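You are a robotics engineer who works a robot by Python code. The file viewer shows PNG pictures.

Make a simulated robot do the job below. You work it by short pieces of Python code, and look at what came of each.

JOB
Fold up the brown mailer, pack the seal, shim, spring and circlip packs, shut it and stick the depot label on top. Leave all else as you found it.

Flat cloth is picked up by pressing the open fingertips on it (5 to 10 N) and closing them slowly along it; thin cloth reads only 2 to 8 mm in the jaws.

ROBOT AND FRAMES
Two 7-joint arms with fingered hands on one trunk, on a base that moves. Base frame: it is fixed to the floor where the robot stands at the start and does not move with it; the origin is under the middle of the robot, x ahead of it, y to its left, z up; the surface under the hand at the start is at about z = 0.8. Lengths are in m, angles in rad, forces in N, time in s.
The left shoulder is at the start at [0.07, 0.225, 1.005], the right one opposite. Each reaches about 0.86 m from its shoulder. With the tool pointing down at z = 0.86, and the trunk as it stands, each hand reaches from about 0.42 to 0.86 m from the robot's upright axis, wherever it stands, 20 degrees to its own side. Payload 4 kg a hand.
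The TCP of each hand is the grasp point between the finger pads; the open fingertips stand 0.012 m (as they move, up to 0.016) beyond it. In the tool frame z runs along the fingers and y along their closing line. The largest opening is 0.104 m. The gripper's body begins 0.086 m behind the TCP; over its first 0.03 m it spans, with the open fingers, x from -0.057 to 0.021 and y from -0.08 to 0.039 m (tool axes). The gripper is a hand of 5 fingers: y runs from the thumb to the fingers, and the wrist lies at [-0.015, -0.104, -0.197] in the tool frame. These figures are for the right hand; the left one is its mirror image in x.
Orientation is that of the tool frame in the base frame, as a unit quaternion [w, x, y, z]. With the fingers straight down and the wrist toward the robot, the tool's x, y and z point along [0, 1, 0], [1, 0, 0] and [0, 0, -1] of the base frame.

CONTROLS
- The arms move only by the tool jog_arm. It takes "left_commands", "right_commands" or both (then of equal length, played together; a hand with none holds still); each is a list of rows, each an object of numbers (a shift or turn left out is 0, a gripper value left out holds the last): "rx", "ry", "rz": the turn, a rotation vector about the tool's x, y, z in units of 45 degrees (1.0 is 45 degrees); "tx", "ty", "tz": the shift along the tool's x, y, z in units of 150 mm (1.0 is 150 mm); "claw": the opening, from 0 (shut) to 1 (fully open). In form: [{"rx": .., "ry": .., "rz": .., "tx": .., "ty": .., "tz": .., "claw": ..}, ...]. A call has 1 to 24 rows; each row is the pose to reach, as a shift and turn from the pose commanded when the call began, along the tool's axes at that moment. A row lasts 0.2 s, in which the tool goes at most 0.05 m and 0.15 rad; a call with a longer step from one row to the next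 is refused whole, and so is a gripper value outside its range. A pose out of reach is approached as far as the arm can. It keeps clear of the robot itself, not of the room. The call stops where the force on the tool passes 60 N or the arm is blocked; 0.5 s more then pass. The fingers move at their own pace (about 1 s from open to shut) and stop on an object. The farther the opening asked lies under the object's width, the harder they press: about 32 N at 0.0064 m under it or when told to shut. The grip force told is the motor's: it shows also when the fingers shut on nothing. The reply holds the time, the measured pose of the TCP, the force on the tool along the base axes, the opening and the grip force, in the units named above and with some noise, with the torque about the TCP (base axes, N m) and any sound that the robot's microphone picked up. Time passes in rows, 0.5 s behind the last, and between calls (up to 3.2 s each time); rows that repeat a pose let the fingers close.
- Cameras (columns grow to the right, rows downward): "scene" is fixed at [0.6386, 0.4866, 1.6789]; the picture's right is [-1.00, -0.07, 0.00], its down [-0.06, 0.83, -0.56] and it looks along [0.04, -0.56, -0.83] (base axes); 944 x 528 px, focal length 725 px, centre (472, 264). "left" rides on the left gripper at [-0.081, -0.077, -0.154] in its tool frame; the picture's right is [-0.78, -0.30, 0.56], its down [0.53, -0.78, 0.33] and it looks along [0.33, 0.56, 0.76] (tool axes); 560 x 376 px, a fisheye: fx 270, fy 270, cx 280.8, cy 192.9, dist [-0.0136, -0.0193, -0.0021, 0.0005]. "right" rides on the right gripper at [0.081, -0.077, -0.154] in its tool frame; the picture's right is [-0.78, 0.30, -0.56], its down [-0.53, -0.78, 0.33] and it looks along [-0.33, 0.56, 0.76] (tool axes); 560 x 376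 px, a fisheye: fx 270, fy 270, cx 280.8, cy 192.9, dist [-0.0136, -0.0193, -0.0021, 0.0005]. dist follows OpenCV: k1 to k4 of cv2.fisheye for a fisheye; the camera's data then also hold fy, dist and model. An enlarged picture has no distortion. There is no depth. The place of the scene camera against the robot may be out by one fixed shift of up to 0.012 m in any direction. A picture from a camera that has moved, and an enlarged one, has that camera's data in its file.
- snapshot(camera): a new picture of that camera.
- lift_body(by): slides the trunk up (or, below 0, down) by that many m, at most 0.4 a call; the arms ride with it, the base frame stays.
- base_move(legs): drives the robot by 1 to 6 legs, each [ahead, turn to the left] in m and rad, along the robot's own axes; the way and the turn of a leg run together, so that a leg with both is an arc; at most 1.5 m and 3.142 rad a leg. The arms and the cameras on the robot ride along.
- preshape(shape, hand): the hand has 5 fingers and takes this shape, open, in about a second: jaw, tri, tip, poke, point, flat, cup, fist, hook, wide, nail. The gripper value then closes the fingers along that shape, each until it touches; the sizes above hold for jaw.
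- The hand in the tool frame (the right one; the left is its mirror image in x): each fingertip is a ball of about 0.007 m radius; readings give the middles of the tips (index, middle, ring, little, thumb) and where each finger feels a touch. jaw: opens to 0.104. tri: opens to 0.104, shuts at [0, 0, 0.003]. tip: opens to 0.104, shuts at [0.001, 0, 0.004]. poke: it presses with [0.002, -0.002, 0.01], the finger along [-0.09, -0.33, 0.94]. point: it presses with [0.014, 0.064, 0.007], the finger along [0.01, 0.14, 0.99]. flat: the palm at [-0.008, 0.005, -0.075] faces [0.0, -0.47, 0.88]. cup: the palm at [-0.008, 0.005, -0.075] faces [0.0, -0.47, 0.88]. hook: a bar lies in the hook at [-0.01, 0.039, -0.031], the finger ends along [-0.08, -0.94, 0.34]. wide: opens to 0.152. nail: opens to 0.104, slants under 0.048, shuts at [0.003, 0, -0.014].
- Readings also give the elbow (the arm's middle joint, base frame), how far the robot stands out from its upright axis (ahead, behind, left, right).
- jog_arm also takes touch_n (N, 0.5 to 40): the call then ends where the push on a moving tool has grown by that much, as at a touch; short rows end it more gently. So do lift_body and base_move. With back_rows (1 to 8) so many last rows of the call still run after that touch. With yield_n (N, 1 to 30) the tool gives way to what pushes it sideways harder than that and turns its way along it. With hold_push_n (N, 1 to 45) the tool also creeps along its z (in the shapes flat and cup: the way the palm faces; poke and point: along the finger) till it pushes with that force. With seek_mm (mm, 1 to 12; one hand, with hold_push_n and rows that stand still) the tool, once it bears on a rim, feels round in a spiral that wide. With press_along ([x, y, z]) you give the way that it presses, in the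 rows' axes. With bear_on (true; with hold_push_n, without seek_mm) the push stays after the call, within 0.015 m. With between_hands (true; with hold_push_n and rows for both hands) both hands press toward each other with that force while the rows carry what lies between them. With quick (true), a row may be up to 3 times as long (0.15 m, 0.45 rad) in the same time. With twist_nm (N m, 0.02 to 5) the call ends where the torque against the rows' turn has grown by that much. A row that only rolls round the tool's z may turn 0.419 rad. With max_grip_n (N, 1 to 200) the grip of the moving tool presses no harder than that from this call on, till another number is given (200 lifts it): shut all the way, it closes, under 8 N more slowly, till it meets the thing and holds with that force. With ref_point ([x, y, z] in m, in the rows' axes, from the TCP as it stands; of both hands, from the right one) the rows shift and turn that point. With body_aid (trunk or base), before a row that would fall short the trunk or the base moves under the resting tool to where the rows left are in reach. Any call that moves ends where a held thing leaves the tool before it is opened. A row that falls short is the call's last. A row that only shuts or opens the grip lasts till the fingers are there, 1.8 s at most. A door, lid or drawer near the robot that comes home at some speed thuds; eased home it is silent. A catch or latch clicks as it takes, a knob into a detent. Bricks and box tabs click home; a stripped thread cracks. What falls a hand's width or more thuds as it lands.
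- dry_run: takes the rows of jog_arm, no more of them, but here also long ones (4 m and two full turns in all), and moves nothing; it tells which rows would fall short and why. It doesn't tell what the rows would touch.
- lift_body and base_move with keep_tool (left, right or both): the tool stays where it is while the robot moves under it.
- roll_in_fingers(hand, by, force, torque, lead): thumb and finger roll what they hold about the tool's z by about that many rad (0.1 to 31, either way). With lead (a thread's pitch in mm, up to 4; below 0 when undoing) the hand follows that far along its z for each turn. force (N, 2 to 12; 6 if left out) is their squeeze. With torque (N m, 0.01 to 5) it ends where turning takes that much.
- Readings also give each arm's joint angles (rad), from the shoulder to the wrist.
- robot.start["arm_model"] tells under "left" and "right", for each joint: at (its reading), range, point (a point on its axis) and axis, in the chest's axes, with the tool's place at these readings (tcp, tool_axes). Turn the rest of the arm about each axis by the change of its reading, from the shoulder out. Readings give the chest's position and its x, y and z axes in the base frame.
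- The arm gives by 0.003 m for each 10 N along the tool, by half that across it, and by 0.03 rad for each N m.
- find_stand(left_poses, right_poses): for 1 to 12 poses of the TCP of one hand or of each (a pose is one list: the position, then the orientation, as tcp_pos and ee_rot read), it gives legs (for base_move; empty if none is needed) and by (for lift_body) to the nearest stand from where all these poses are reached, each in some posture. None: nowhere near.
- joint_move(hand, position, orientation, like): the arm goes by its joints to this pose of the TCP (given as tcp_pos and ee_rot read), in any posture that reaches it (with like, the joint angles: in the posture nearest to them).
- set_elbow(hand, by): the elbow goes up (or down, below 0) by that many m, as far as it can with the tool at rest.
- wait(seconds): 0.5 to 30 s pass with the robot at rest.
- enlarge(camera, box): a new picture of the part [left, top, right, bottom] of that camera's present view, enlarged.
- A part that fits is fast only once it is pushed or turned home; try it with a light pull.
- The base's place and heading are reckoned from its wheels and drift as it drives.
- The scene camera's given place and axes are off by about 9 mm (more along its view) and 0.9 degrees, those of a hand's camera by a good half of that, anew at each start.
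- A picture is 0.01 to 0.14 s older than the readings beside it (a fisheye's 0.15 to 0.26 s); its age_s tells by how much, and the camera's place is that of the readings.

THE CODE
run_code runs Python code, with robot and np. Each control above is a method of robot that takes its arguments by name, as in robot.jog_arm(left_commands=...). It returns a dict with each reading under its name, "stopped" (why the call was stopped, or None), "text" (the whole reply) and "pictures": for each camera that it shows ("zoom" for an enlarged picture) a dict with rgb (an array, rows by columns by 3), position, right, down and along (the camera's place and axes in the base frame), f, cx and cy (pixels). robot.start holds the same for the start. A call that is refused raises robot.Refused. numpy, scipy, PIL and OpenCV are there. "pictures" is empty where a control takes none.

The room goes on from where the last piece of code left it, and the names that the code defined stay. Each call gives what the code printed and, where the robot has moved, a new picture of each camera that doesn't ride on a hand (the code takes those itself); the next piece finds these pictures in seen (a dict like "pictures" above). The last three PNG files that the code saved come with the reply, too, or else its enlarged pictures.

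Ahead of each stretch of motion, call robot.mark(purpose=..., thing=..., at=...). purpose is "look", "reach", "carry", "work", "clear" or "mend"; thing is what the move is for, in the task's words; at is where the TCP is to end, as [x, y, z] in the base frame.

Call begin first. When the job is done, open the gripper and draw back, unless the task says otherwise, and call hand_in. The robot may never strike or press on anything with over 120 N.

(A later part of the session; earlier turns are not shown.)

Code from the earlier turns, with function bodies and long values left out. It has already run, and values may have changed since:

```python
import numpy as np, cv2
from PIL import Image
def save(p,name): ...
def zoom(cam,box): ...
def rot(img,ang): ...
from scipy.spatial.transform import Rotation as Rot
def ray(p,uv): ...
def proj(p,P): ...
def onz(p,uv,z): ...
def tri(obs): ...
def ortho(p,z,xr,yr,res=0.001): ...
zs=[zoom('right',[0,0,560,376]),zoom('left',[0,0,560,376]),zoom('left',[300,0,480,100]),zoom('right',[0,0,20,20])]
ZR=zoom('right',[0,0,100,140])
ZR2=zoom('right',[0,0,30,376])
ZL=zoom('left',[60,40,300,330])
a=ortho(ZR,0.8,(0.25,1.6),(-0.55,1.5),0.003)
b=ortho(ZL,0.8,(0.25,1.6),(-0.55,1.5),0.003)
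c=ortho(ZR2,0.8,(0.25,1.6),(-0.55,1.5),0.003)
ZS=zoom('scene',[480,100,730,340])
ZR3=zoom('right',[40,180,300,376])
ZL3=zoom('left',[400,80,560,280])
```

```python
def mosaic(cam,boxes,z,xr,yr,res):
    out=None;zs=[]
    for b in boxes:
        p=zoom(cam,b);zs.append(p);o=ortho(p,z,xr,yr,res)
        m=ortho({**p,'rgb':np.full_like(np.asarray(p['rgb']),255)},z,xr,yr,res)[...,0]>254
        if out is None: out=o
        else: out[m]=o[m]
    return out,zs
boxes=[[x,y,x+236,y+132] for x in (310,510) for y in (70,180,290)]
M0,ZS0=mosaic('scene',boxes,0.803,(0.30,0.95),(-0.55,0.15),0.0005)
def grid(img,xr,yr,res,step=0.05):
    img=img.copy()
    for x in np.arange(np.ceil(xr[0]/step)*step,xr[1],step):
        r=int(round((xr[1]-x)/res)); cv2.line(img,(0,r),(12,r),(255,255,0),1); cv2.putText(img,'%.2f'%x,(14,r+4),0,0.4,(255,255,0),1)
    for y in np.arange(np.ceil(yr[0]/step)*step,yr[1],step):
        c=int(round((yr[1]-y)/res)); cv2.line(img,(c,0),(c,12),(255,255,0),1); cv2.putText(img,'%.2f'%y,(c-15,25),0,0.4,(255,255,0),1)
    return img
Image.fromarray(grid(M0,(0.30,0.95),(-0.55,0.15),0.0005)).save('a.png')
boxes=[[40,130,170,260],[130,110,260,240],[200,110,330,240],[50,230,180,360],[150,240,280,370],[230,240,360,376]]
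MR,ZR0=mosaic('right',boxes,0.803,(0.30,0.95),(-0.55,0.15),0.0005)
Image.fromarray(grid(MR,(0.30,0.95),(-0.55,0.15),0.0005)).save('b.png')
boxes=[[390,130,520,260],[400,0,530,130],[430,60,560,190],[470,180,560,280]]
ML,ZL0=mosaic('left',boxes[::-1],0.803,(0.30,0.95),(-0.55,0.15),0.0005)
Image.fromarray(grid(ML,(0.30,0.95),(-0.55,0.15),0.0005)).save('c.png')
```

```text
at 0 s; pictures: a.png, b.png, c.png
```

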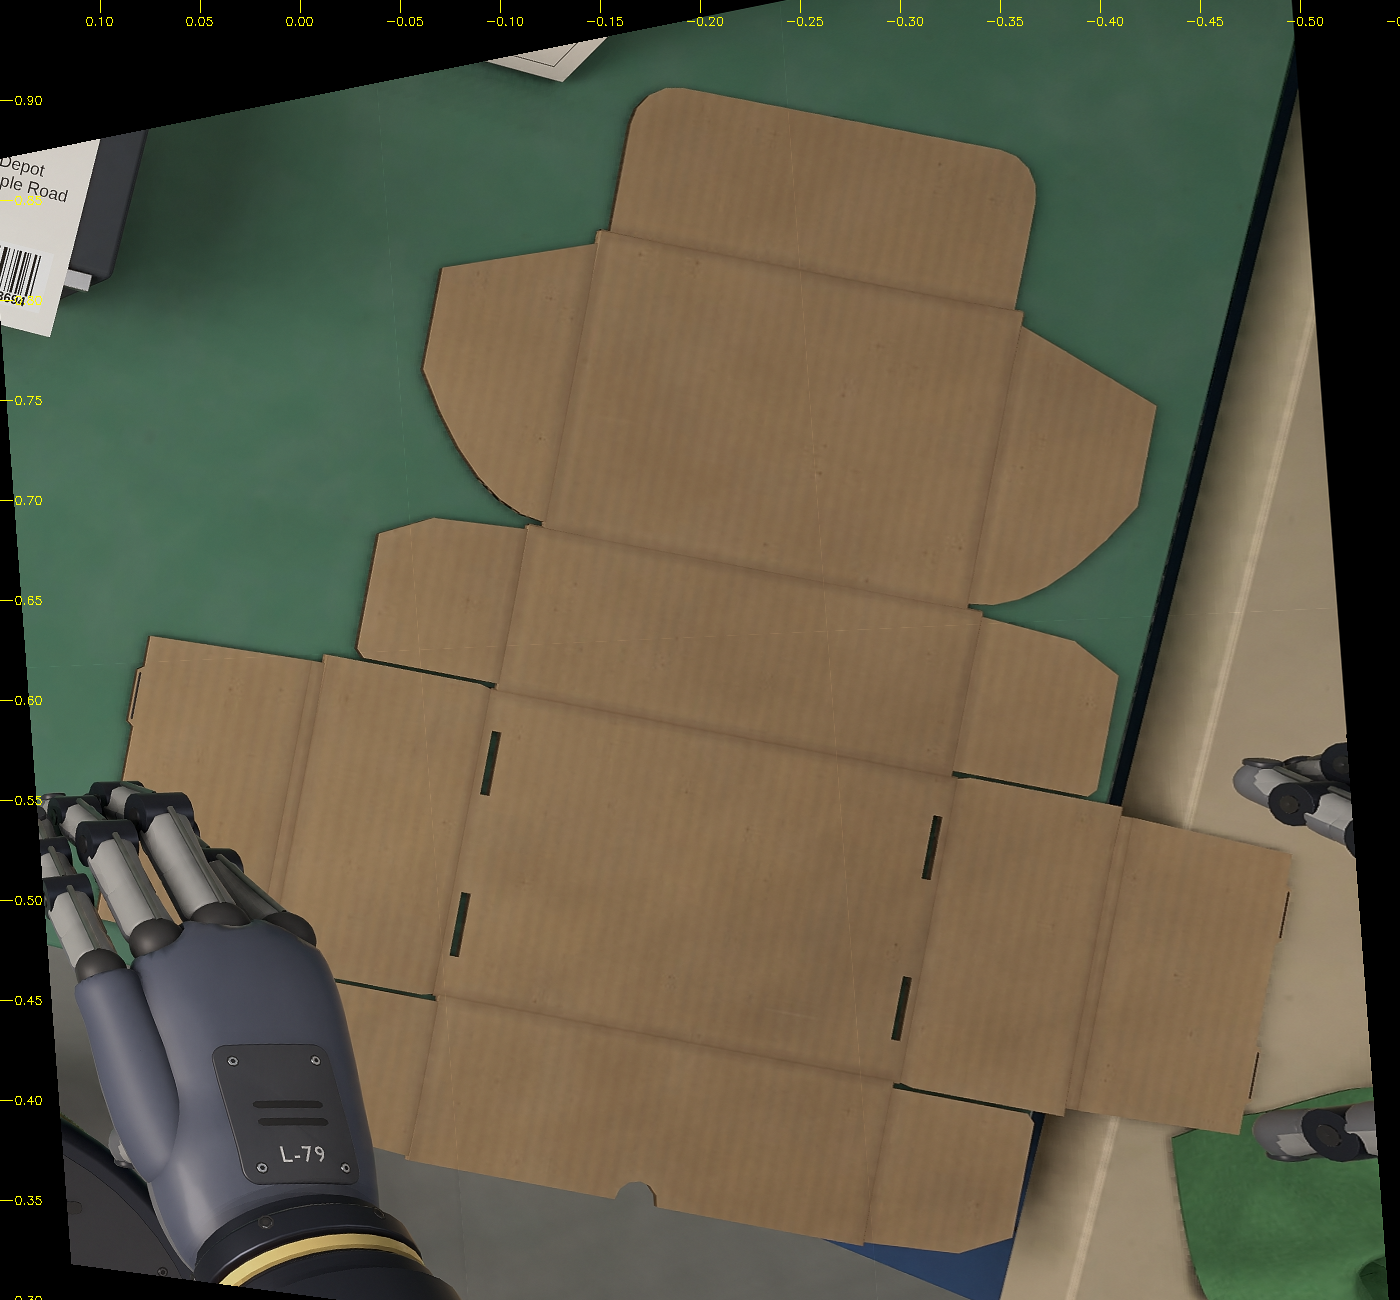

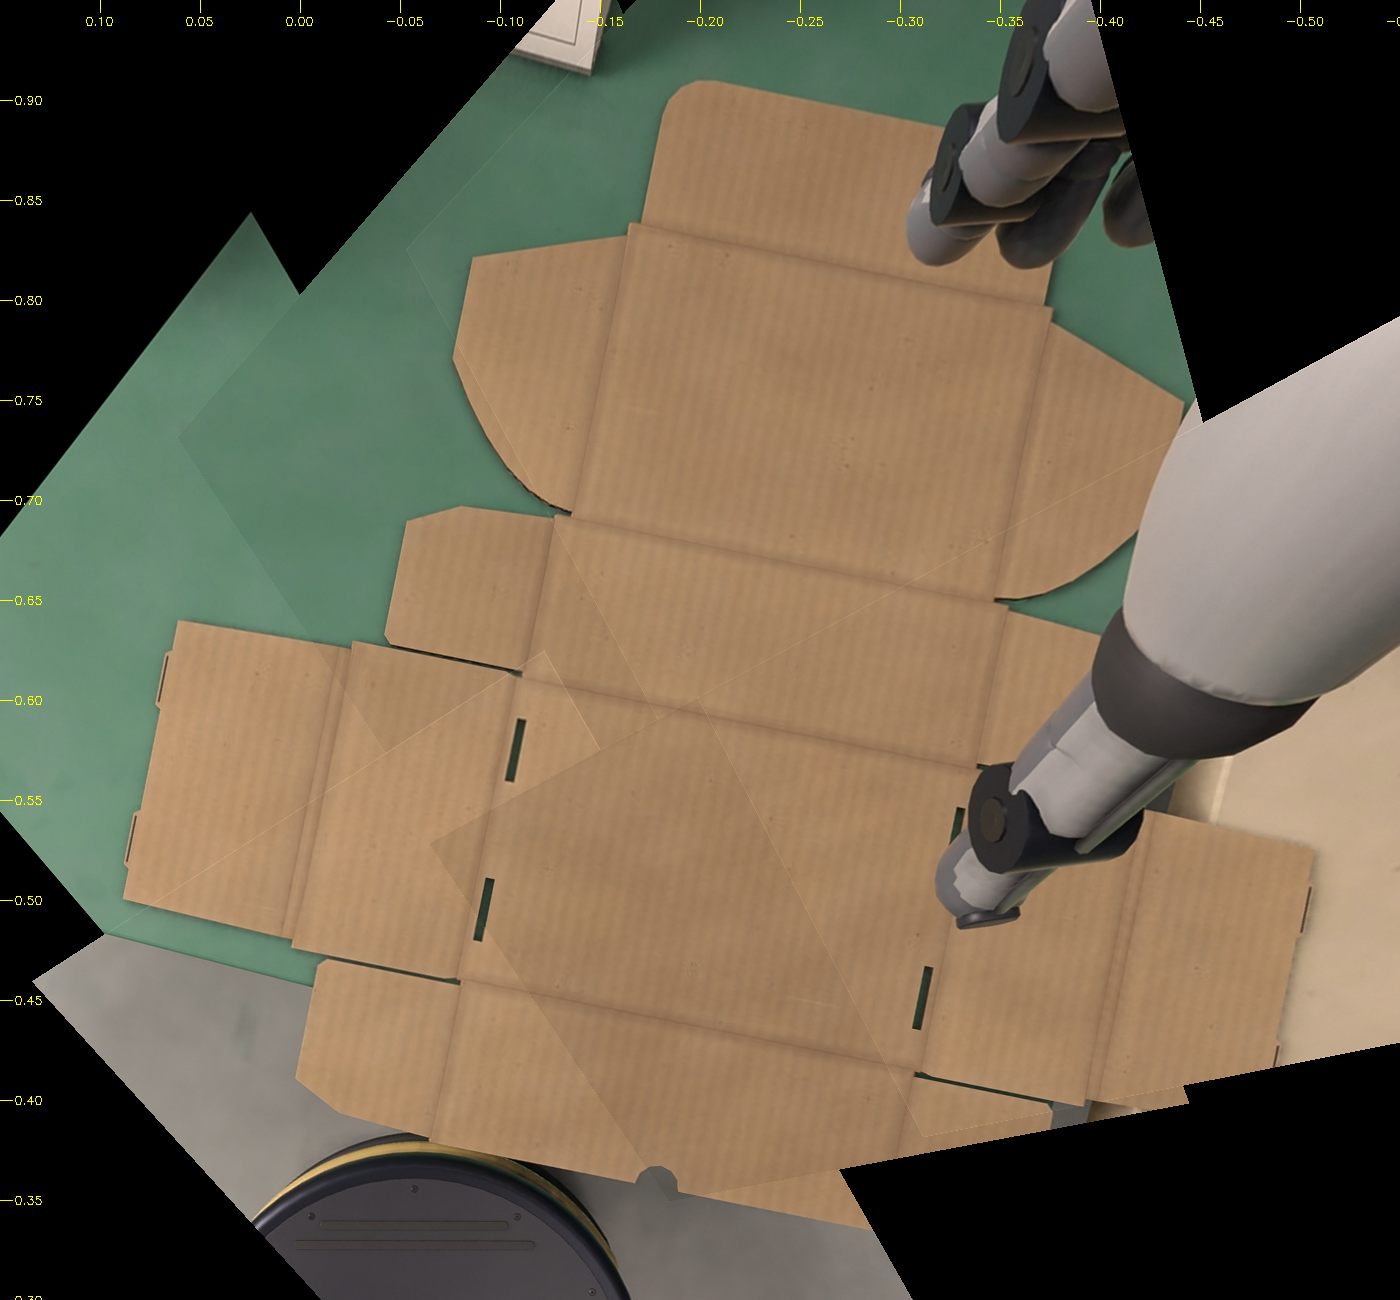

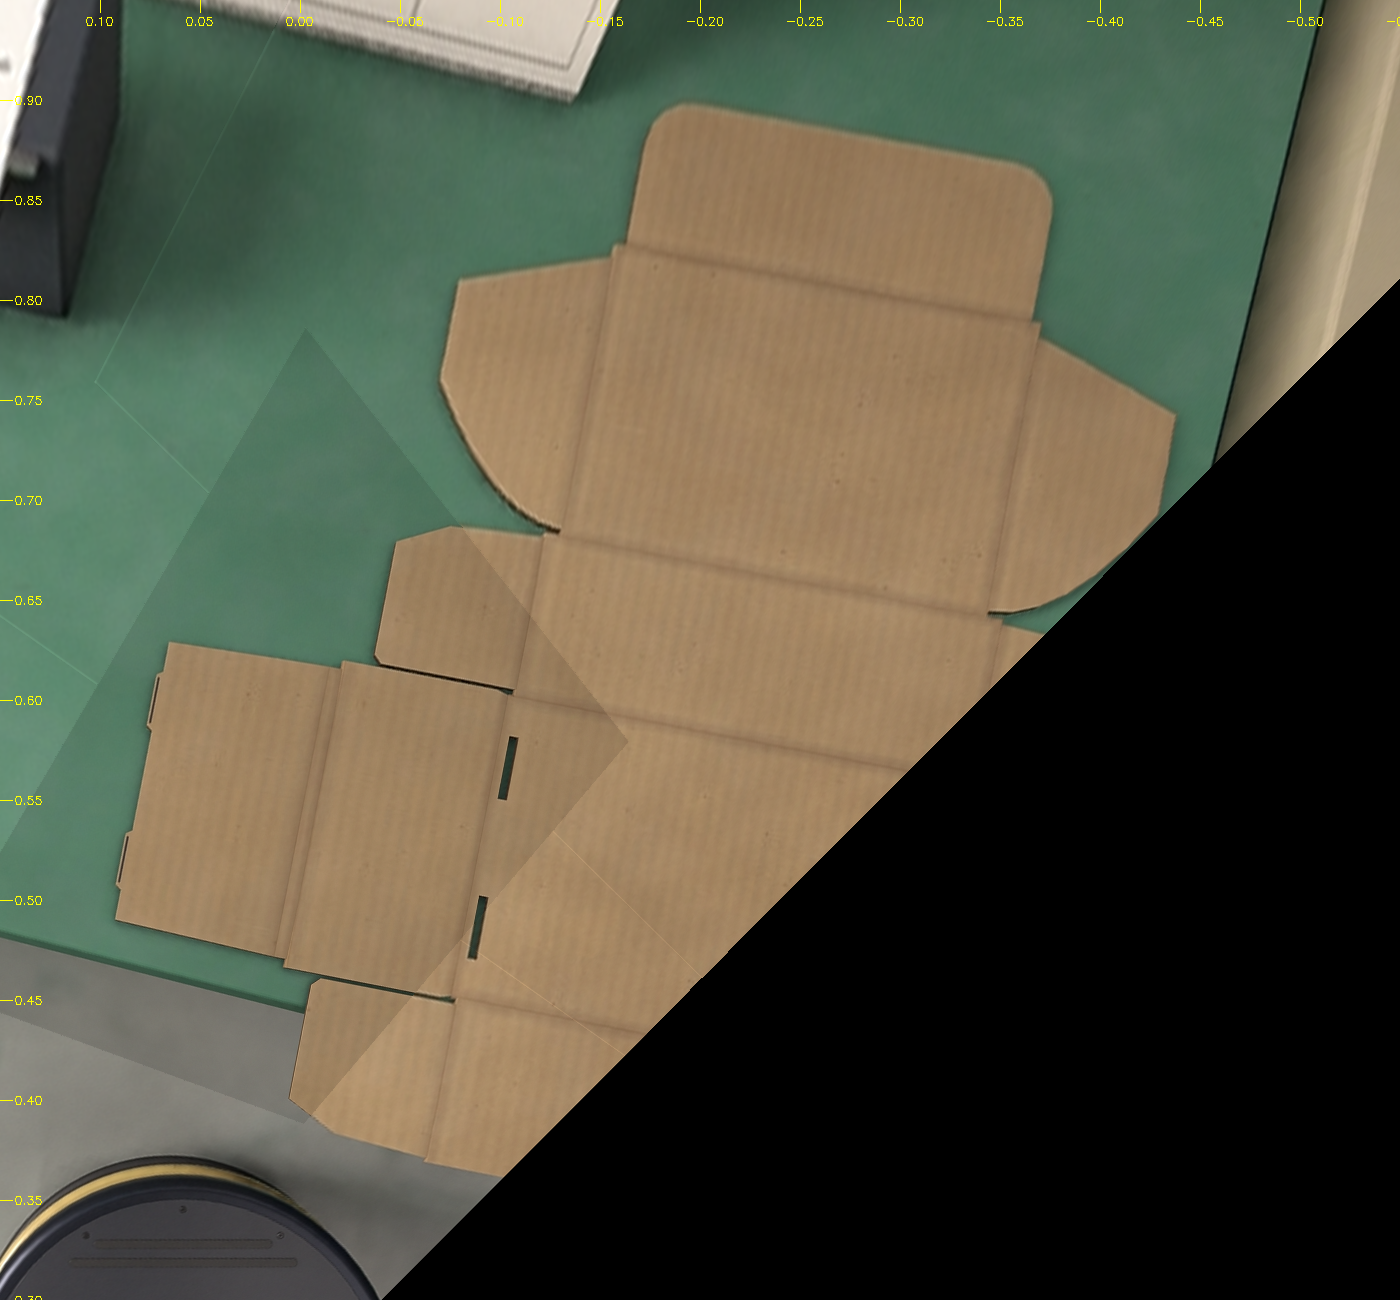

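```python
from scipy.optimize import least_squares
AM=robot.start['arm_model']
def fk(hand,q,full=False):
    m=AM[hand]; R=np.eye(3); t=np.zeros(3); pts=[]
    for i in range(7):
        p=np.array(m['point'][i]); ax=np.array(m['axis'][i]); ax=ax/np.linalg.norm(ax)
        pts.append(R@p+t)
        Ri=Rot.from_rotvec(ax*(q[i]-m['at'][i])).as_matrix()
        t=t+R@(p-Ri@p); R=R@Ri
    P=R@np.array(m['tcp'])+t; Rt=R@np.array(m['tool_axes']).T
    return (P,Rt,pts) if full else (P,Rt)
def ik(hand,P,R,q0=None,w=0.002):
    m=AM[hand]; rg=np.array(m['range']); mid=rg.mean(1); half=(rg[:,1]-rg[:,0])/2
    q0=np.clip(np.array(m['at']) if q0 is None else q0,rg[:,0]+1e-3,rg[:,1]-1e-3)
    def f(q):
        p,r=fk(hand,q)
        return np.r_[(p-P)*5,Rot.from_matrix(r@R.T).as_rotvec(),w*5*((q-mid)/half)**3]
    s=least_squares(f,q0,bounds=(rg[:,0],rg[:,1]),xtol=1e-5,ftol=1e-7,max_nfev=60)
    e=f(s.x); return s.x,np.linalg.norm(e[:3])/5+np.linalg.norm(e[3:6])*0.1,np.min(np.minimum(s.x-rg[:,0],rg[:,1]-s.x))
def Rz(a): return Rot.from_euler('z',a,degrees=True).as_matrix()
hv=np.array([0,0.8827,0.47]); nv=np.array([0,-0.47,0.8827])
def flatR(psi,beta,roll=0):
    # fingers point to yaw psi, pitched down beta, palm down at roll 0
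    Hm=np.stack([hv,np.cross(-nv,hv),-nv],1)
    return Rot.from_euler('ZYX',[psi,beta,roll],degrees=True).as_matrix()@Hm.T
def downR(psi,tilt=0,roll=0):
    # tool y points to yaw psi, z down; tilt>0 swings the fingers forward (towards y)
    return Rot.from_euler('ZYX',[psi,-tilt,roll],degrees=True).as_matrix()@np.array([[0,1,0],[1,0,0],[0,0,-1.]])
tipL=np.array([0.0116,0.106,-0.019]); tipR=tipL*[-1,1,1]
poses=[('left','scoop',(0.125,0.09,0.012),flatR(-90,10),tipL),
('left','back',(0.07,0.09,0.06),flatR(-100,35),tipL),
('left','ear',(0.10,0.17,0.04),flatR(-90,30),tipL),
('left','front0',(-0.145,0.06,-0.012),flatR(-45,10),tipL),
('left','front1',(-0.06,0.06,0.06),flatR(-45,20),tipL),
('left','side0',(-0.06,0.19,-0.012),flatR(-35,10),tipL),
('left','side1',(0,0.13,0.15),flatR(-80,30),tipL),
('left','side2',(0,0.05,0.07),flatR(-85,70),tipL),
('left','pinch',(0,0.115,0.04),downR(-90),np.zeros(3)),
('right','see',(-0.06,0,0.0),flatR(65,35),tipR),
('right','hold',(0.0,-0.03,0.01),flatR(80,60),tipR)]
for D in (0.48,0.55):
  for lift in (0,0.12,0.24):
    out=[]
    for h,n,p,R,tp in poses:
        P=np.array(p)+[D,0,0.8-1.0057-lift]-R@tp
        q,e,mg=ik(h,P,R); out.append('%s %s'%(n,('%.2f'%mg if e<0.003 else 'X%.3f'%e)))
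    print(D,lift,' | '.join(out))
```

```text
0.48 0 scoop 0.58 | back 0.50 | ear 0.52 | front0 X0.073 | front1 X0.035 | side0 X0.016 | side1 0.57 | side2 0.38 | pinch 0.70 | see 0.15 | hold 0.54
0.48 0.12 scoop 0.61 | back 0.62 | ear 0.63 | front0 0.05 | front1 X0.012 | side0 0.21 | side1 0.56 | side2 0.50 | pinch 0.73 | see 0.24 | hold 0.63
0.48 0.24 scoop 0.14 | back 0.72 | ear 0.71 | front0 0.45 | front1 0.23 | side0 0.59 | side1 0.63 | side2 0.57 | pinch 0.91 | see 0.48 | hold 0.70
0.55 0 scoop 0.44 | back 0.40 | ear 0.42 | front0 X0.035 | front1 0.07 | side0 0.10 | side1 0.54 | side2 0.35 | pinch 0.67 | see 0.39 | hold 0.51
0.55 0.12 scoop X0.009 | back 0.53 | ear 0.52 | front0 0.16 | front1 0.16 | side0 0.35 | side1 0.70 | side2 0.47 | pinch 0.77 | see 0.47 | hold 0.62
0.55 0.24 scoop X0.043 | back 0.62 | ear 0.18 | front0 0.54 | front1 0.40 | side0 0.71 | side1 0.82 | side2 0.56 | pinch 0.86 | see 0.69 | hold 0.70
at 0 s; pictures: none, as the robot has not moved
```

```python
Mx=np.diag([-1,1,1.]); My=np.diag([1,-1,1.])
base_poses=[('scoop',(0.125,0.09,0.012),flatR(-85,10),tipL),
('back',(0.07,0.09,0.06),flatR(-95,35),tipL),
('ear',(0.10,0.17,0.04),flatR(-85,30),tipL),
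('front0',(-0.145,0.06,-0.012),flatR(-55,10),tipL),
('front1',(-0.06,0.06,0.06),flatR(-55,20),tipL),
('side0',(-0.06,0.19,-0.012),flatR(-40,10),tipL),
('side1',(0,0.13,0.15),flatR(-80,30),tipL),
('side2',(0,0.05,0.07),flatR(-85,70),tipL),
('pinch',(0,0.115,0.04),downR(-90),np.zeros(3)),
('see',(-0.06,0,0.0),flatR(-40,40),tipL),
('hold',(0.0,0.03,0.01),flatR(-80,60),tipL)]
C=np.array([0.4736,-0.0655,0.8]); RB=Rz(-10.7)
for lift in (0.12,0.18,0.24):
  for h in ('left','right'):
    out=[]
    for n,p,R,tp in base_poses:
        p=np.array(p)
        if h=='right': p=My@p; R=My@R@Mx; tp=Mx@tp
        Rw=RB@R; P=C+RB@p-Rw@tp-[0,0,1.0057+lift]
        q,e,mg=ik(h,P,Rw); out.append('%s %s'%(n,('%.2f'%mg if e<0.003 else 'X%.3f'%e)))
    print(lift,h,' | '.join(out))
import inspect
print([m for m in dir(robot) if not m.startswith('_')])
print(robot.start['text'][:200]); print(type(robot.start['left_tcp_pos']))
```

```text
0.12 left scoop 0.62 | back 0.61 | ear 0.62 | front0 0.19 | front1 0.18 | side0 0.36 | side1 0.70 | side2 0.51 | pinch 0.79 | see 0.22 | hold 0.63
0.12 right scoop 0.86 | back 0.72 | ear 0.76 | front0 0.04 | front1 X0.018 | side0 0.18 | side1 0.40 | side2 0.48 | pinch 0.56 | see 0.02 | hold 0.51
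0.18 left scoop 0.41 | back 0.66 | ear 0.66 | front0 0.37 | front1 0.28 | side0 0.52 | side1 0.75 | side2 0.55 | pinch 0.83 | see 0.32 | hold 0.66
0.18 right scoop 0.89 | back 0.79 | ear 0.82 | front0 0.24 | front1 0.05 | side0 0.36 | side1 0.41 | side2 0.52 | pinch 0.63 | see 0.13 | hold 0.56
0.24 left scoop X0.014 | back 0.70 | ear 0.69 | front0 0.57 | front1 0.42 | side0 0.72 | side1 0.80 | side2 0.57 | pinch 0.86 | see 0.45 | hold 0.69
0.24 right scoop 0.78 | back 0.84 | ear 0.88 | front0 0.45 | front1 0.21 | side0 0.56 | side1 0.46 | side2 0.56 | pinch 0.74 | see 0.27 | hold 0.65
['Refused', 'start']
t: 0.0
left_tcp_pos: [0.512, 0.1852, 1.037]
left_ee_rot: [0.0, 0.708, 0.707, 0.0]
left_force: [0.5, -0.3, 0.0]
left_torque: [-0.02, 0.0, 0.01]
left_grip_width: 0.1036
left_grasp_force: 0.0
left_shape:
<class 'list'>
at 0 s; pictures: none, as the robot has not moved
```

```python
ST={'r':robot.start}
def upd(r):
    if 'left_tcp_pos' in r: ST['r']=r
    return r
def q2R(q): return Rot.from_quat([q[1],q[2],q[3],q[0]]).as_matrix()
def R2q(R):
    x,y,z,w=Rot.from_matrix(R).as_quat(); return [float(w),float(x),float(y),float(z)]
def meas(h,r=None):
    r=r or ST['r']; return np.array(r[h+'_tcp_pos']),q2R(r[h+'_ee_rot'])
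def tipsW(h,r=None):
    r=r or ST['r']; P,R=meas(h,r); return P+np.array(r[h+'_fingertips'])@R.T
def snap(c): return robot.snapshot(camera=c)['pictures'][c]
robot.mark(purpose='reach',thing='brown mailer',at=[0.527,-0.179,1.085])
r=upd(robot.lift_body(by=0.19,keep_tool='both')); print(r['stopped'])
r=upd(robot.preshape(shape='flat',hand='right'))
r=upd(robot.preshape(shape='flat',hand='left')); print(r['text'])
L1=snap('left');R1=snap('right')
Image.fromarray(np.vstack([L1['rgb'],R1['rgb']]).astype(np.uint8)).save('c.png')
```

```text
None
t: 5.3
left_tcp_pos: [0.5115, 0.1863, 1.0373]
left_ee_rot: [0.0, 0.708, 0.707, 0.0]
left_force: [0.2, 0.7, -0.7]
left_torque: [0.04, -0.03, -0.01]
left_grip_width: 0.096
left_grasp_force: 0.0
left_shape: flat
left_fingertips: [[-0.0117, 0.094, -0.0242], [0.0097, 0.1028, -0.0178], [0.0325, 0.095, -0.021], [0.0545, 0.0741, -0.0331], [-0.0485, 0.0515, -0.0438]]
left_joint angles: [1.155, 0.843, -0.941, 2.15, 0.901, -1.689, 1.044]
left_elbow: [0.286, 0.4632, 1.116]
right_tcp_pos: [0.5252, -0.179, 1.0846]
right_ee_rot: [0.0, 0.707, 0.707, 0.0]
right_force: [0.1, -0.1, -0.1]
right_torque: [0.01, 0.02, -0.02]
right_grip_width: 0.0
right_grasp_force: 0.0
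right_shape: flat
right_fingertips: [[0.0121, 0.0939, -0.0222], [-0.011, 0.1056, -0.0194], [-0.033, 0.0976, -0.0247], [-0.0548, 0.076, -0.0358], [0.0397, 0.0569, -0.0473]]
right_joint angles: [1.581, 0.876, -1.295, 2.063, 1.117, -1.557, 1.133]
right_elbow: [0.2969, -0.4641, 1.2017]
trunk travel left (down, up): [-0.69, 0.25]
robot x, y, heading: [-0.0016, 0.0001, 0.002]
stands out: [0.643, 0.27, 0.537, 0.537]
chest position: [0.0011, -0.0002, 1.1952]
chest axes: [[1.0, 0.0, -0.0002], [0.0, 1.0, 0.0], [0.0002, 0.0, 1.0]]
at 5 s; pictures: scene, c.png
```

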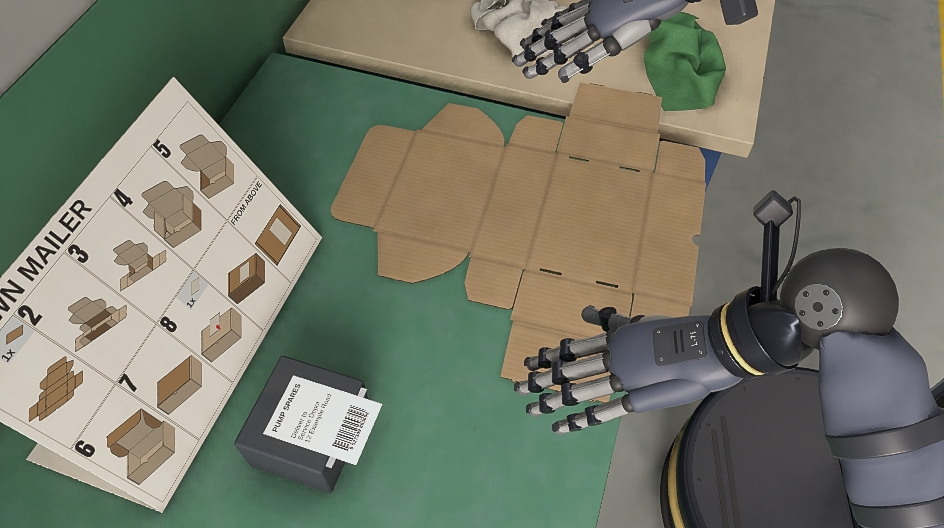

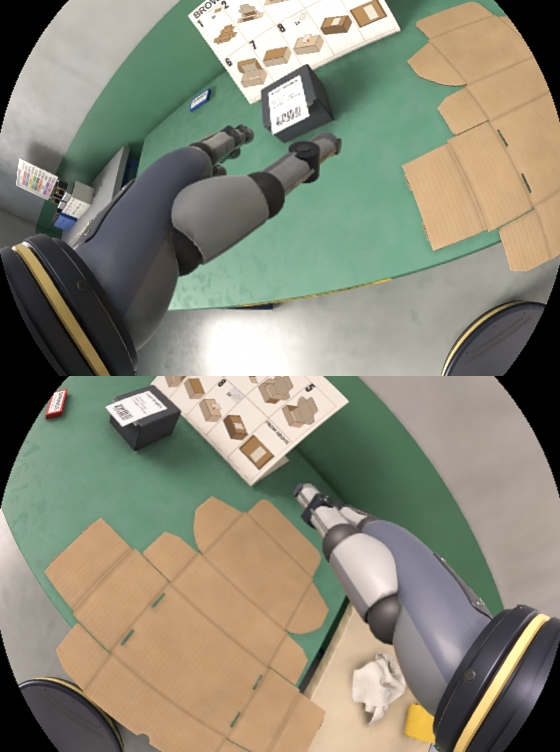

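```python
def draw(p,pts,col=(255,0,0),rad=None,img=None):
    img=np.ascontiguousarray(np.asarray(p['rgb']).astype(np.uint8)) if img is None else img
    pts=np.atleast_2d(pts)
    for P,uv in zip(pts,proj(p,pts)):
        if not np.all(np.abs(uv)<5000): continue
        rr=2 if rad is None else max(1,int(round(p['f']*rad/((P-np.array(p['position']))@np.array(p['along'])))))
        cv2.circle(img,(int(round(uv[0])),int(round(uv[1]))),rr,col,1,cv2.LINE_AA)
    return img
ZHL=zoom('scene',[500,290,736,440]); ZHR=zoom('scene',[490,0,726,132])
a=draw(ZHL,tipsW('left'),rad=0.007); b=draw(ZHR,tipsW('right'),rad=0.007)
Image.fromarray(np.vstack([a,b])).save('a.png')
Z1=zoom('left',[170,90,360,260]); Z2=zoom('right',[260,80,430,270])
Image.fromarray(np.hstack([draw(Z1,tipsW('left'),rad=0.007),draw(Z2,tipsW('right'),rad=0.007)])).save('b.png')
R_T5=ST['r']
```

```text
at 5 s; pictures: a.png, b.png
```

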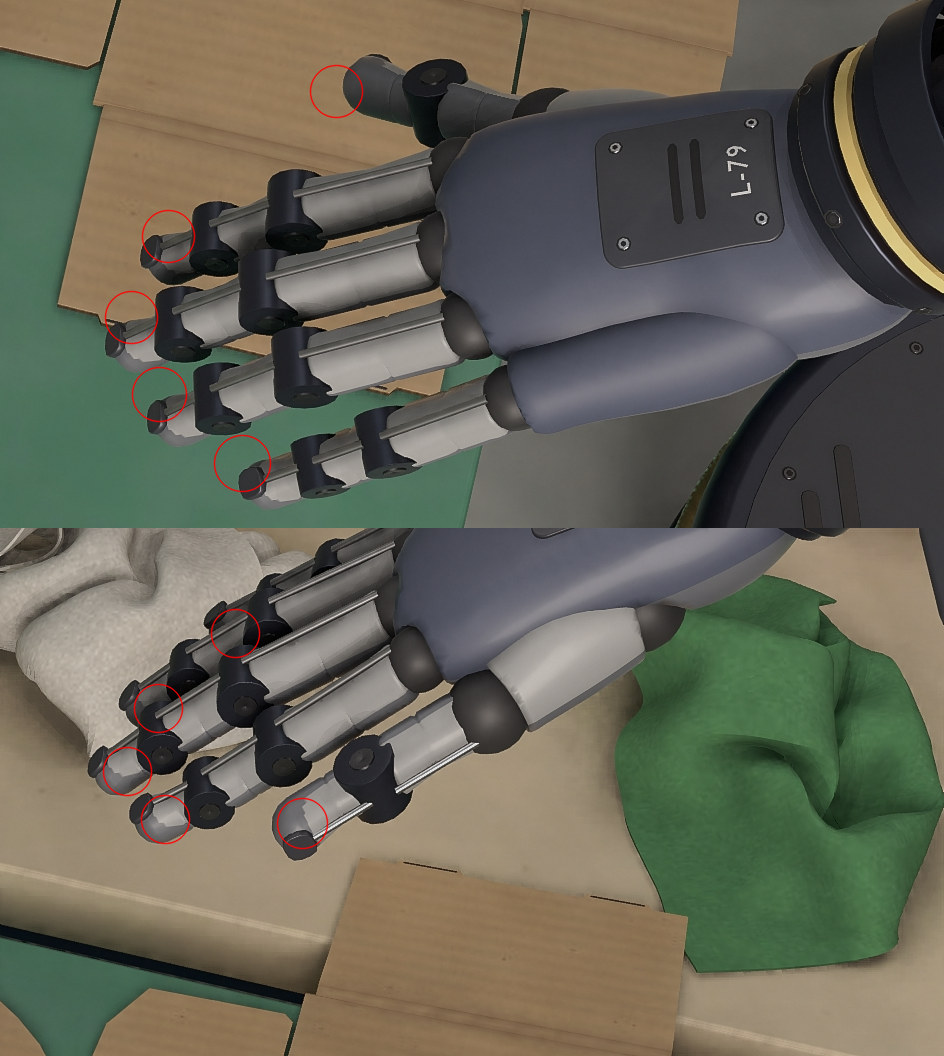

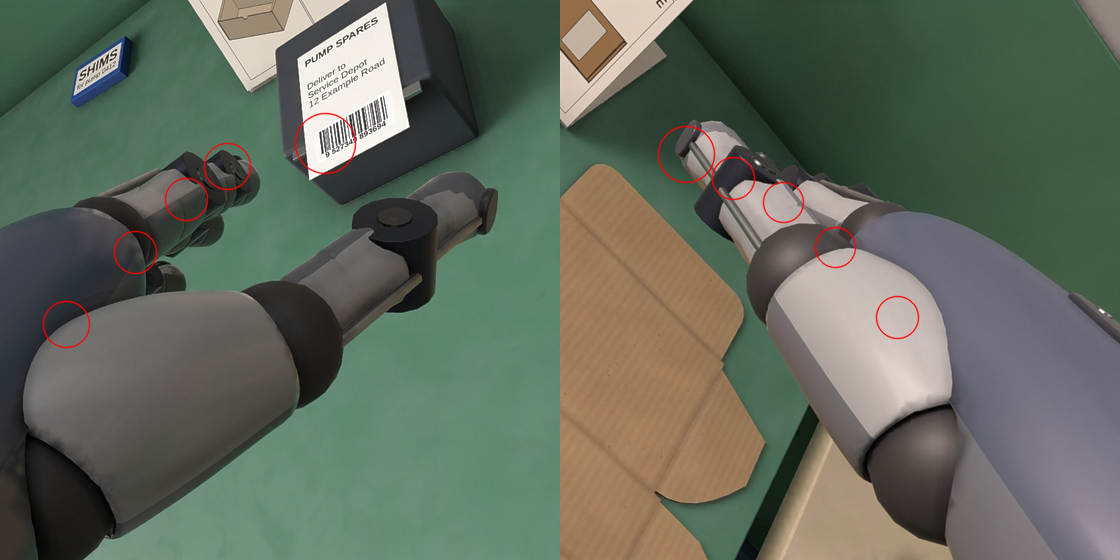

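```python
from scipy.interpolate import PchipInterpolator
from scipy.spatial.transform import Slerp
# ---- box model (flat coordinates a: towards lid, b: left)
def o2w(c,r): return np.array([0.95-r*0.0005,0.15-c*0.0005])
cs=np.array([o2w(490,688),o2w(958,778),o2w(900,1083),o2w(434,995)]); C0=cs.mean(0); yaw0=-10.7
def w2b(p): return Rz(-yaw0)[:2,:2]@(p-C0)
for n,p in dict(BL=(490,688),BR=(958,778),FR=(900,1083),FL=(434,995),bwL0=(497,686),bwL1=(527,526),bwR1=(982,612),lidL0=(543,523),lidL1=(598,231),lidR1=(1023,312),lidR0=(968,606),
  tkL=(610,231),tkL1=(632,115),tkL2=(680,88),tkR2=(1003,151),dL1=(442,268),dL2=(423,370),dL3=(465,460),dL4=(500,500),dR1=(1156,406),dR2=(1138,506),eL1=(433,518),eL2=(378,534),eL3=(357,648),eL4=(363,658),
  eR1=(1076,641),eR2=(1118,676),eR3=(1098,788),swL=(324,655),stL=(310,661),iwL=(150,636),swR=(1122,806),stR=(1132,818),iwR=(1291,855),iwR2=(1240,1134),swR2=(1064,1116),fwL=(406,1158),fwR=(864,1245),feR1=(958,1253),feR2=(1013,1238),feR3=(1034,1122),
  sl1=(496,732),sl2=(485,795),sl3=(465,893),sl4=(454,956),sr1=(938,816),sr4=(896,1040),notch=(637,1182)).items(): print(n,w2b(o2w(*p)).round(4),end='; ')
print(C0)
```

```text
BL [0.0782 0.1193]; BR [ 0.0774 -0.1189]; FR [-0.0778 -0.1188]; FL [-0.0778  0.1184]; bwL0 [0.0798 0.1161]; bwL1 [0.1612 0.1162]; bwR1 [ 0.1612 -0.1153]; lidL0 [0.1642 0.1086]; lidL1 [0.3128 0.1087]; lidR1 [ 0.3124 -0.1076]; lidR0 [ 0.1629 -0.1079]; tkL [0.3139 0.1028]; tkL1 [0.3729 0.1028]; tkL2 [0.3906 0.0817]; tkR2 [ 0.3897 -0.0828]; dL1 [0.2801 0.1819]; dL2 [0.2282 0.1818]; dL3 [0.1879 0.1528]; dL4 [0.1715 0.1319]; dR1 [ 0.2786 -0.1817]; dR2 [ 0.2278 -0.1821]; eL1 [0.1564 0.1631]; eL2 [0.1435 0.1887]; eL3 [0.0855 0.1884]; eL4 [0.0812 0.1845]; eR1 [ 0.1557 -0.1642]; eR2 [ 0.1424 -0.1881]; eR3 [ 0.0855 -0.1887]; swL [0.079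 0.204]; stL [0.0748 0.2103]; iwL [0.0722 0.2912]; swR [ 0.0789 -0.2021]; stR [ 0.0739 -0.2081]; iwR [ 0.0705 -0.2897]; iwR2 [-0.0713 -0.2905]; swR2 [-0.0788 -0.2024]; fwL [-0.1605  0.117 ]; fwR [-0.1607 -0.1161]; feR1 [-0.1559 -0.163 ]; feR2 [-0.1435 -0.1887]; feR3 [-0.0845 -0.1882]; sl1 [0.0571 0.1123]; sl2 [0.0252 0.1119]; sl3 [-0.0248  0.1126]; sl4 [-0.0568  0.1122]; sr1 [ 0.0569 -0.1126]; sr4 [-0.057  -0.1128]; notch [-0.1509  0.0013]; [ 0.507  -0.1978]
at 5 s; pictures: none, as the robot has not moved
```

```python
TH=0.003
PAN={}
def addp(n,par,pt,ax,poly): PAN[n]=dict(par=par,pt=np.array([pt[0],pt[1],TH/2]),ax=np.array([ax[0],ax[1],0.]),poly=np.array([[p[0],p[1],TH/2] for p in poly]))
def rect(a0,a1,b0,b1): return [(a0,b0),(a0,b1),(a1,b1),(a1,b0)]
addp('base',None,(0,0),(0,1),rect(-.078,.078,-.119,.119))
addp('front','base',(-.078,0),(0,1),rect(-.078,-.1605,-.116,.116))
addp('back','base',(.078,0),(0,-1),rect(.078,.1618,-.116,.116))
addp('lid','back',(.1618,0),(0,-1),rect(.1618,.3126,-.108,.108))
addp('tuck','lid',(.3126,0),(0,-1),[(.3126,.103),(.373,.103),(.385,.096),(.390,.082),(.390,-.082),(.385,-.096),(.373,-.103),(.3126,-.103)])
for s,k in ((1,'L'),(-1,'R')):
    addp('dust'+k,'lid',(0,s*.108),(s,0),[(a,s*b) for a,b in [(.164,.108),(.1715,.132),(.188,.153),(.228,.182),(.279,.182),(.306,.108)]])
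    ear=[(.081,.116),(.081,.1845),(.085,.1885),(.143,.1885),(.156,.163),(.160,.116)]
    addp('eb'+k,'back',(0,s*.116),(s,0),[(a,s*b) for a,b in ear])
    addp('ef'+k,'front',(0,s*.116),(s,0),[(-a,s*b) for a,b in ear])
    addp('side'+k,'base',(0,s*.119),(s,0),rect(-.079,.079,s*.119,s*.203))
    addp('strip'+k,'side'+k,(0,s*.203),(s,0),rect(-.0745,.0745,s*.203,s*.2095))
    addp('in'+k,'strip'+k,(0,s*.2095),(s,0),[(-.0745,s*.2095),(-.071,s*.2905),(.071,s*.2905),(.0745,s*.2095)])
def panelT(ang,box):
    T={}
    for n,p in PAN.items():
        if p['par'] is None: T[n]=(box['R'],box['C']); continue
        R,t=T[p['par']]; Ri=Rot.from_rotvec(p['ax']*np.radians(ang.get(n,0))).as_matrix()
        T[n]=(R@Ri,t+R@(p['pt']-Ri@p['pt']))
    return T
def polys(ang,box):
    T=panelT(ang,box); return {n:PAN[n]['poly']@T[n][0].T+T[n][1] for n in PAN}
def mkbox(x,y,yaw,z=0.8): return dict(C=np.array([x,y,z]),R=Rz(yaw),yaw=yaw)
def overlay(p,ang,box,img=None,col=(0,255,255),only=None):
    img=np.ascontiguousarray(np.asarray(p['rgb']).astype(np.uint8)) if img is None else img
    for n,P in polys(ang,box).items():
        if only and n not in only: continue
        Q=np.vstack([np.linspace(P[i],P[(i+1)%len(P)],8) for i in range(len(P))])
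        if p.get('model')!='fisheye' and np.min((Q-p['position'])@np.array(p['along']))<0.01: continue
        uv=proj(p,Q); cv2.polylines(img,[np.round(uv*16).astype(np.int32)],True,col,1,cv2.LINE_AA,4)
    return img
# ---- hand model as spheres (right hand tool frame)
def caps(p0,p1,r0,r1,n): return [np.r_[np.array(p0)*(1-s)+np.array(p1)*s,r0*(1-s)+r1*s] for s in np.linspace(0,1,n)]
FT={'flat':[(0.012,0.094,-0.023),(-0.0105,0.104,-0.019),(-0.033,0.0965,-0.023),(-0.0547,0.075,-0.035),(0.040,0.057,-0.047)]}
MCP=[(0.010,0.018,-0.066),(-0.010,0.020,-0.066),(-0.029,0.016,-0.068),(-0.046,0.008,-0.073)]
def body():
    S=[];N=[]
    for x in (0.002,-0.018,-0.038): c=caps((x,0.005,-0.078),(x*0.6-0.006,-0.05,-0.118),0.018,0.022,4); S+=c; N+=['palm']*4
    S+=caps((-0.015,-0.066,-0.147),(-0.015,-0.104,-0.197),0.043,0.055,3); N+=['wrist']*3
    S+=caps((0.088,-0.088,-0.168),(0.02,-0.085,-0.17),0.022,0.012,4); N+=['cam']*4
    return S,N
def hand_spheres(shape,hand,tips=None):
    S,N=body(); T=np.array(FT[shape]) if tips is None else np.array(tips)
    for i,n in enumerate(['index','middle','ring','little']):
        if shape=='flat': c=caps(T[i],MCP[i],0.007,0.011,12)
        else:
            m=np.array(MCP[i]); d=T[i]-m; Lg=[0.087,0.096,0.091,0.077][i]; hgt=0.5*np.sqrt(max(Lg**2-d@d,0))*0.85
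            nn=np.array([0,d[2],-d[1]]); nn/=np.linalg.norm(nn); mid=m+d*0.5+nn*hgt
            c=caps(T[i],mid,0.007,0.010,6)+caps(mid,m,0.010,0.011,6)
        S+=c; N+=[n]*len(c)
    if shape=='flat': c=caps(T[4],(0.034,0.005,-0.074),0.0075,0.012,7)+caps((0.032,0.0,-0.078),(0.016,-0.032,-0.098),0.015,0.016,4)
    else:
        m=np.array([0.004,-0.040+ (T[4][1]+0.06)*0.3,-0.052]); c=caps(T[4],m,0.0075,0.012,7)+caps(m,(0.006,-0.035,-0.095),0.015,0.016,4)
    S+=c; N+=['thumb']*len(c); S=np.array(S)
    if hand=='left': S[:,0]*=-1
    return S,np.array(N)
def poly_dist(P,X):
    n=np.cross(P[1]-P[0],P[2]-P[1]); n/=np.linalg.norm(n); d=(X-P[0])@n; Y=X-np.outer(d,n)
    ins=np.ones(len(X),bool); e=np.full(len(X),9.)
    for i in range(len(P)):
        A,B=P[i],P[(i+1)%len(P)]; ins&=(np.cross(B-A,Y-A)@n>=0)
        t=np.clip((X-A)@(B-A)/((B-A)@(B-A)),0,1); e=np.minimum(e,np.linalg.norm(X-A-np.outer(t,B-A),axis=1))
    return np.where(ins,np.abs(d),e)
def clear(hand,shape,P,R,ang,box,lim=0.015,tips=None):
    S,N=hand_spheres(shape,hand,tips); X=S[:,:3]@R.T+P; out={}
    for n,Q in polys(ang,box).items():
        d=poly_dist(Q,X)-S[:,3]-TH/2; i=d.argmin()
        if d[i]<lim: out[n]='%s %.0f'%(N[i],d[i]*1000)
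    d=X[:,2]-S[:,3]-box['C'][2]; i=d.argmin()
    if d[i]<lim: out['z']='%s %.0f'%(N[i],d[i]*1000)
    return out
# ---- paths
MID={'right':np.array(FT['flat'][1]),'left':np.array(FT['flat'][1])*[-1,1,1]}
def tcp_of(p,R,ref): return np.array(p)-R@ref,R
def path(start,wps,ref=np.zeros(3),v=0.04,w=0.12,n=None,ease=True):
    # start: TCP pose; wps: list of (ref point position, R)
    Ps=np.array([start[0]+start[1]@ref]+[np.array(p) for p,_ in wps]); Rs=Rot.from_matrix([start[1]]+[R for _,R in wps])
    c=[max(np.linalg.norm(Ps[i+1]-Ps[i])/v,(Rs[i+1]*Rs[i].inv()).magnitude()/w,1e-3) for i in range(len(wps))]
    s=np.r_[0,np.cumsum(c)]; fp=PchipInterpolator(s,Ps); sl=Slerp(s,Rs)
    N=n or max(2,int(np.ceil(s[-1]*(1.15 if ease else 1)))+(1 if ease else 0))
    while True:
        u=np.arange(1,N+1)/N
        if ease:
            k=0.18; u=np.where(u<k,u*u/(2*k),np.where(u>1-k,(1-k)-(1-u)**2/(2*k),u-k/2))/(1-k)
        t=np.clip(u*s[-1],0,s[-1]); Rm=sl(t).as_matrix(); Pm=fp(t)-Rm@ref
        PP=np.vstack([start[0],Pm]); RR=Rot.from_matrix(np.concatenate([[start[1]],Rm]))
        if np.linalg.norm(np.diff(PP,axis=0),axis=1).max()<0.0485 and (RR[1:]*RR[:-1].inv()).magnitude().max()<0.146: return list(zip(Pm,Rm))
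        N+=1
def rows(start,poses,claw=None):
    out=[]
    for i,(P,R) in enumerate(poses):
        t=start[1].T@(P-start[0])/0.15; rv=Rot.from_matrix(start[1].T@R).as_rotvec()/(np.pi/4)
        d=dict(tx=float(t[0]),ty=float(t[1]),tz=float(t[2]),rx=float(rv[0]),ry=float(rv[1]),rz=float(rv[2]))
        if claw is not None:
            c=claw[i] if hasattr(claw,'__len__') else claw
            if c is not None: d['claw']=float(c)
        out.append(d)
    return out
CMD={h:meas(h) for h in ('left','right')}
LOG=[]
def brief(r,hs=('left','right')):
    print('t',r.get('t'),'stopped:',r['stopped'])
    for h in hs:
        P,R=meas(h,r); print(' ',h,'tcp',P,'F',r[h+'_force'],'T',r[h+'_torque'],'w',r[h+'_grip_width'],'gf',r[h+'_grasp_force'],'err',((P-CMD[h][0])*1000).round(1),'rot',np.degrees(Rot.from_matrix(R@CMD[h][1].T).as_rotvec()).round(1),'q',np.round(r[h+'_joint angles'],2))
    known=('t:','left_tcp','left_ee','left_force','left_torque','left_grip_w','left_grasp','left_shape','left_fingertips','left_joint','left_elbow','right_tcp','right_ee','right_force','right_torque','right_grip_w','right_grasp','right_shape','right_fingertips','right_joint','right_elbow','trunk travel','robot x','stands out','chest ')
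    for l in r['text'].split('\n'):
        if l.strip() and not l.startswith(known): print('  >',l)
def go(left=None,right=None,lclaw=None,rclaw=None,dry=False,quiet=False,**kw):
    job={h:p for h,p in (('left',left),('right',right)) if p is not None}; cl={'left':lclaw,'right':rclaw}
    N=max(len(p) for p in job.values())
    for h in job:
        job[h]=list(job[h])+[job[h][-1]]*(N-len(job[h]))
        if hasattr(cl[h],'__len__'): cl[h]=list(cl[h])+[cl[h][-1]]*(N-len(cl[h]))
    if dry:
        idx=np.unique(np.round(np.linspace(0,N-1,min(N,24))).astype(int))
        r=robot.dry_run(**{h+'_commands':rows(CMD[h],[job[h][i] for i in idx]) for h in job}); print('dry N=%d:'%N,r['text']); return r
    k=int(np.ceil(N/24)); cuts=np.round(np.linspace(0,N,k+1)).astype(int)
    for i0,i1 in zip(cuts[:-1],cuts[1:]):
        r=upd(robot.jog_arm(**{h+'_commands':rows(CMD[h],job[h][i0:i1],cl[h][i0:i1] if hasattr(cl[h],'__len__') else cl[h]) for h in job},**kw)); LOG.append(r)
        for h in job:
            CMD[h]=job[h][i1-1]
            if r['stopped'] or 'hold_push_n' in kw or 'yield_n' in kw: CMD[h]=meas(h,r)
        if r['stopped']: break
    if not quiet: brief(r,tuple(job))
    return r
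BOX=mkbox(0.509,-0.204,-10.7)
def bw(p,box=None): box=box or BOX; return box['C']+box['R']@np.array(p)
def wb(P,box=None): box=box or BOX; return (np.array(P)-box['C'])@box['R']
def fl(p,psi,beta,roll=0,box=None): box=box or BOX; return bw(p,box),box['R']@flatR(psi,beta,roll)
def dn(p,psi,tilt=0,roll=0,box=None): box=box or BOX; return bw(p,box),box['R']@downR(psi,tilt,roll)
pr=path(CMD['right'],[fl((-0.05,0,0.12),40,38),fl((-0.056,0,0.035),45,38)],MID['right'])
print(len(pr),clear('right','flat',*pr[-1],{},BOX,0.05)); go(right=pr,dry=True)
B2=mkbox(0.4736,-0.0655,-10.7)
pr2=pr[::3]+[tcp_of(*fl((-0.056,0,0.01),45,38),MID['right']),tcp_of(*fl((-0.056,0,0.0),45,38,box=B2),MID['right'])]
go(right=pr2,dry=True)
Image.fromarray(overlay(snap('right'),{},BOX)).save('a.png')
```

```text
11 {'base': 'middle 25', 'front': 'index 31', 'z': 'middle 28'}
dry N=11: every row is in reach
right fingertips at the last pose, as now bent (base frame): [[0.434, -0.18, 0.84], [0.456, -0.192, 0.835], [0.463, -0.214, 0.843], [0.459, -0.244, 0.857], [0.392, -0.175, 0.871]]
dry N=6: every row is in reach
right fingertips at the last pose, as now bent (base frame): [[0.399, -0.041, 0.805], [0.421, -0.054, 0.8], [0.428, -0.076, 0.808], [0.424, -0.105, 0.822], [0.356, -0.036, 0.836]]
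at 5 s; pictures: scene, a.png
```

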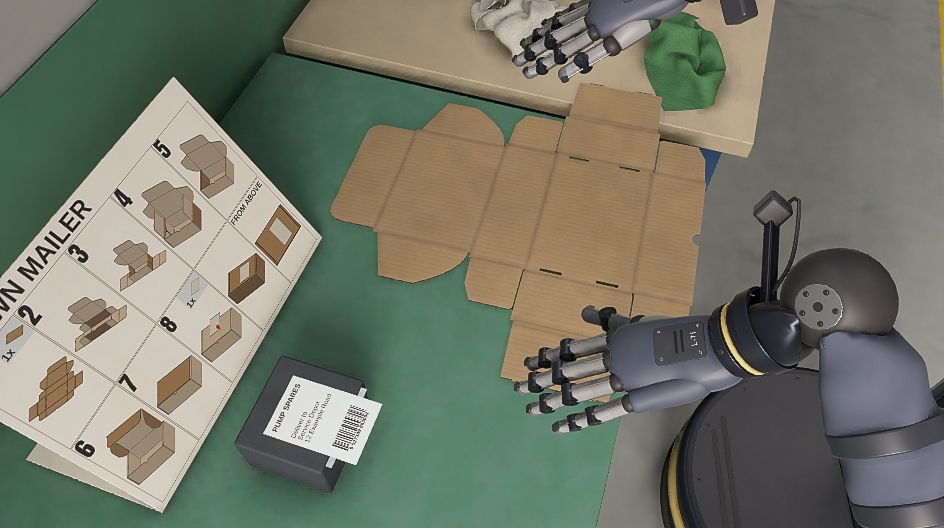

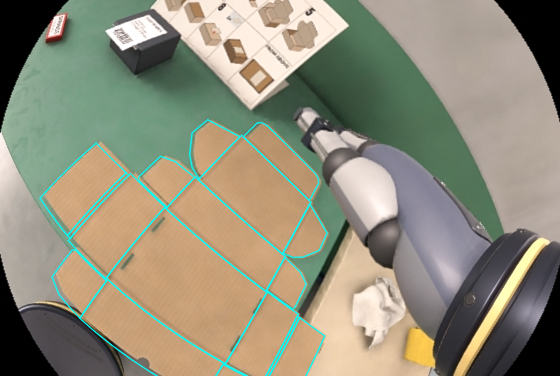

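```python
pr=path(CMD['right'],[fl((-0.05,0,0.12),40,38),fl((-0.056,0,0.03),45,38)],MID['right'],n=16)
pl=path(CMD['left'],[fl((0.125,0.27,0.07),-85,14,box=B2)],MID['left'],n=16)
print(len(pl),len(pr)); go(left=pl,right=pr,dry=True)
robot.mark(purpose='reach',thing='brown mailer',at=pr[-1][0].tolist())
r=go(left=pl,right=pr)
print(r['left_fingertips'],r['right_fingertips'])
L2=snap('left');R2=snap('right');R_T2=r
Image.fromarray(np.vstack([overlay(L2,{},BOX),overlay(R2,{},BOX)])).save('c.png')
ZH2=zoom('scene',[560,170,760,290]); ZH2b=zoom('scene',[420,370,620,490])
Image.fromarray(np.vstack([draw(ZH2,tipsW('right'),rad=0.007),draw(ZH2b,tipsW('left'),rad=0.007)])).save('a.png')
```

```text
16 16
dry N=16: left hand would fall short: row 14, 15, 16 (row 14: the arm is stretched; short by 0.004 m and 0.017 rad; the last pose is in reach with the trunk moved by -0.15 m; with body_aid the robot looks for a place from which the rows are in reach)
left fingertips at the last pose, as now bent (base frame): [[0.626, 0.189, 0.872], [0.646, 0.176, 0.869], [0.669, 0.184, 0.869], [0.693, 0.205, 0.877], [0.594, 0.239, 0.882]]
right fingertips at the last pose, as now bent (base frame): [[0.434, -0.18, 0.835], [0.456, -0.192, 0.83], [0.463, -0.214, 0.838], [0.459, -0.244, 0.852], [0.392, -0.175, 0.866]]
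t 8.9 stopped: None
  left tcp [0.6331 0.2751 0.8381] F [-0.2, 0.4, -0.7] T [-0.03, -0.02, 0.03] w 0.0 gf 0.0 err [-12.6   1.6  11.8] rot [0.6 0.3 5.7] q [ 1.23  0.35 -0.89  0.09  1.82 -1.62 -1.96]
  right tcp [ 0.3593 -0.2439  0.8341] F [0.3, -0.4, 0.1] T [-0.03, 0.03, 0.01] w 0.0 gf 0.1 err [-1.4  0.6  4.8] rot [ 0.1  0.1 -0.1] q [ 1.04  1.34 -1.6   2.32  0.84 -0.86  0.59]
  > left hand out of reach, approached as far as the arm can: row 15 (row 15: the arm is stretched; short by 0.013 m and 0.07 rad)
  > left joints allow a turn about the tool's z of: [0.0, 0.0]
  > right joints allow a turn about the tool's z of: [2.094, -3.665]
[[-0.0112, 0.0961, -0.0237], [0.0109, 0.1061, -0.0192], [0.0319, 0.0964, -0.0233], [0.055, 0.0762, -0.0363], [-0.0406, 0.0573, -0.0456]] [[0.0121, 0.0939, -0.0222], [-0.011, 0.1056, -0.0194], [-0.0335, 0.0977, -0.024], [-0.0548, 0.076, -0.0358], [0.0397, 0.0569, -0.0473]]
at 9 s; pictures: scene, c.png, a.png
```

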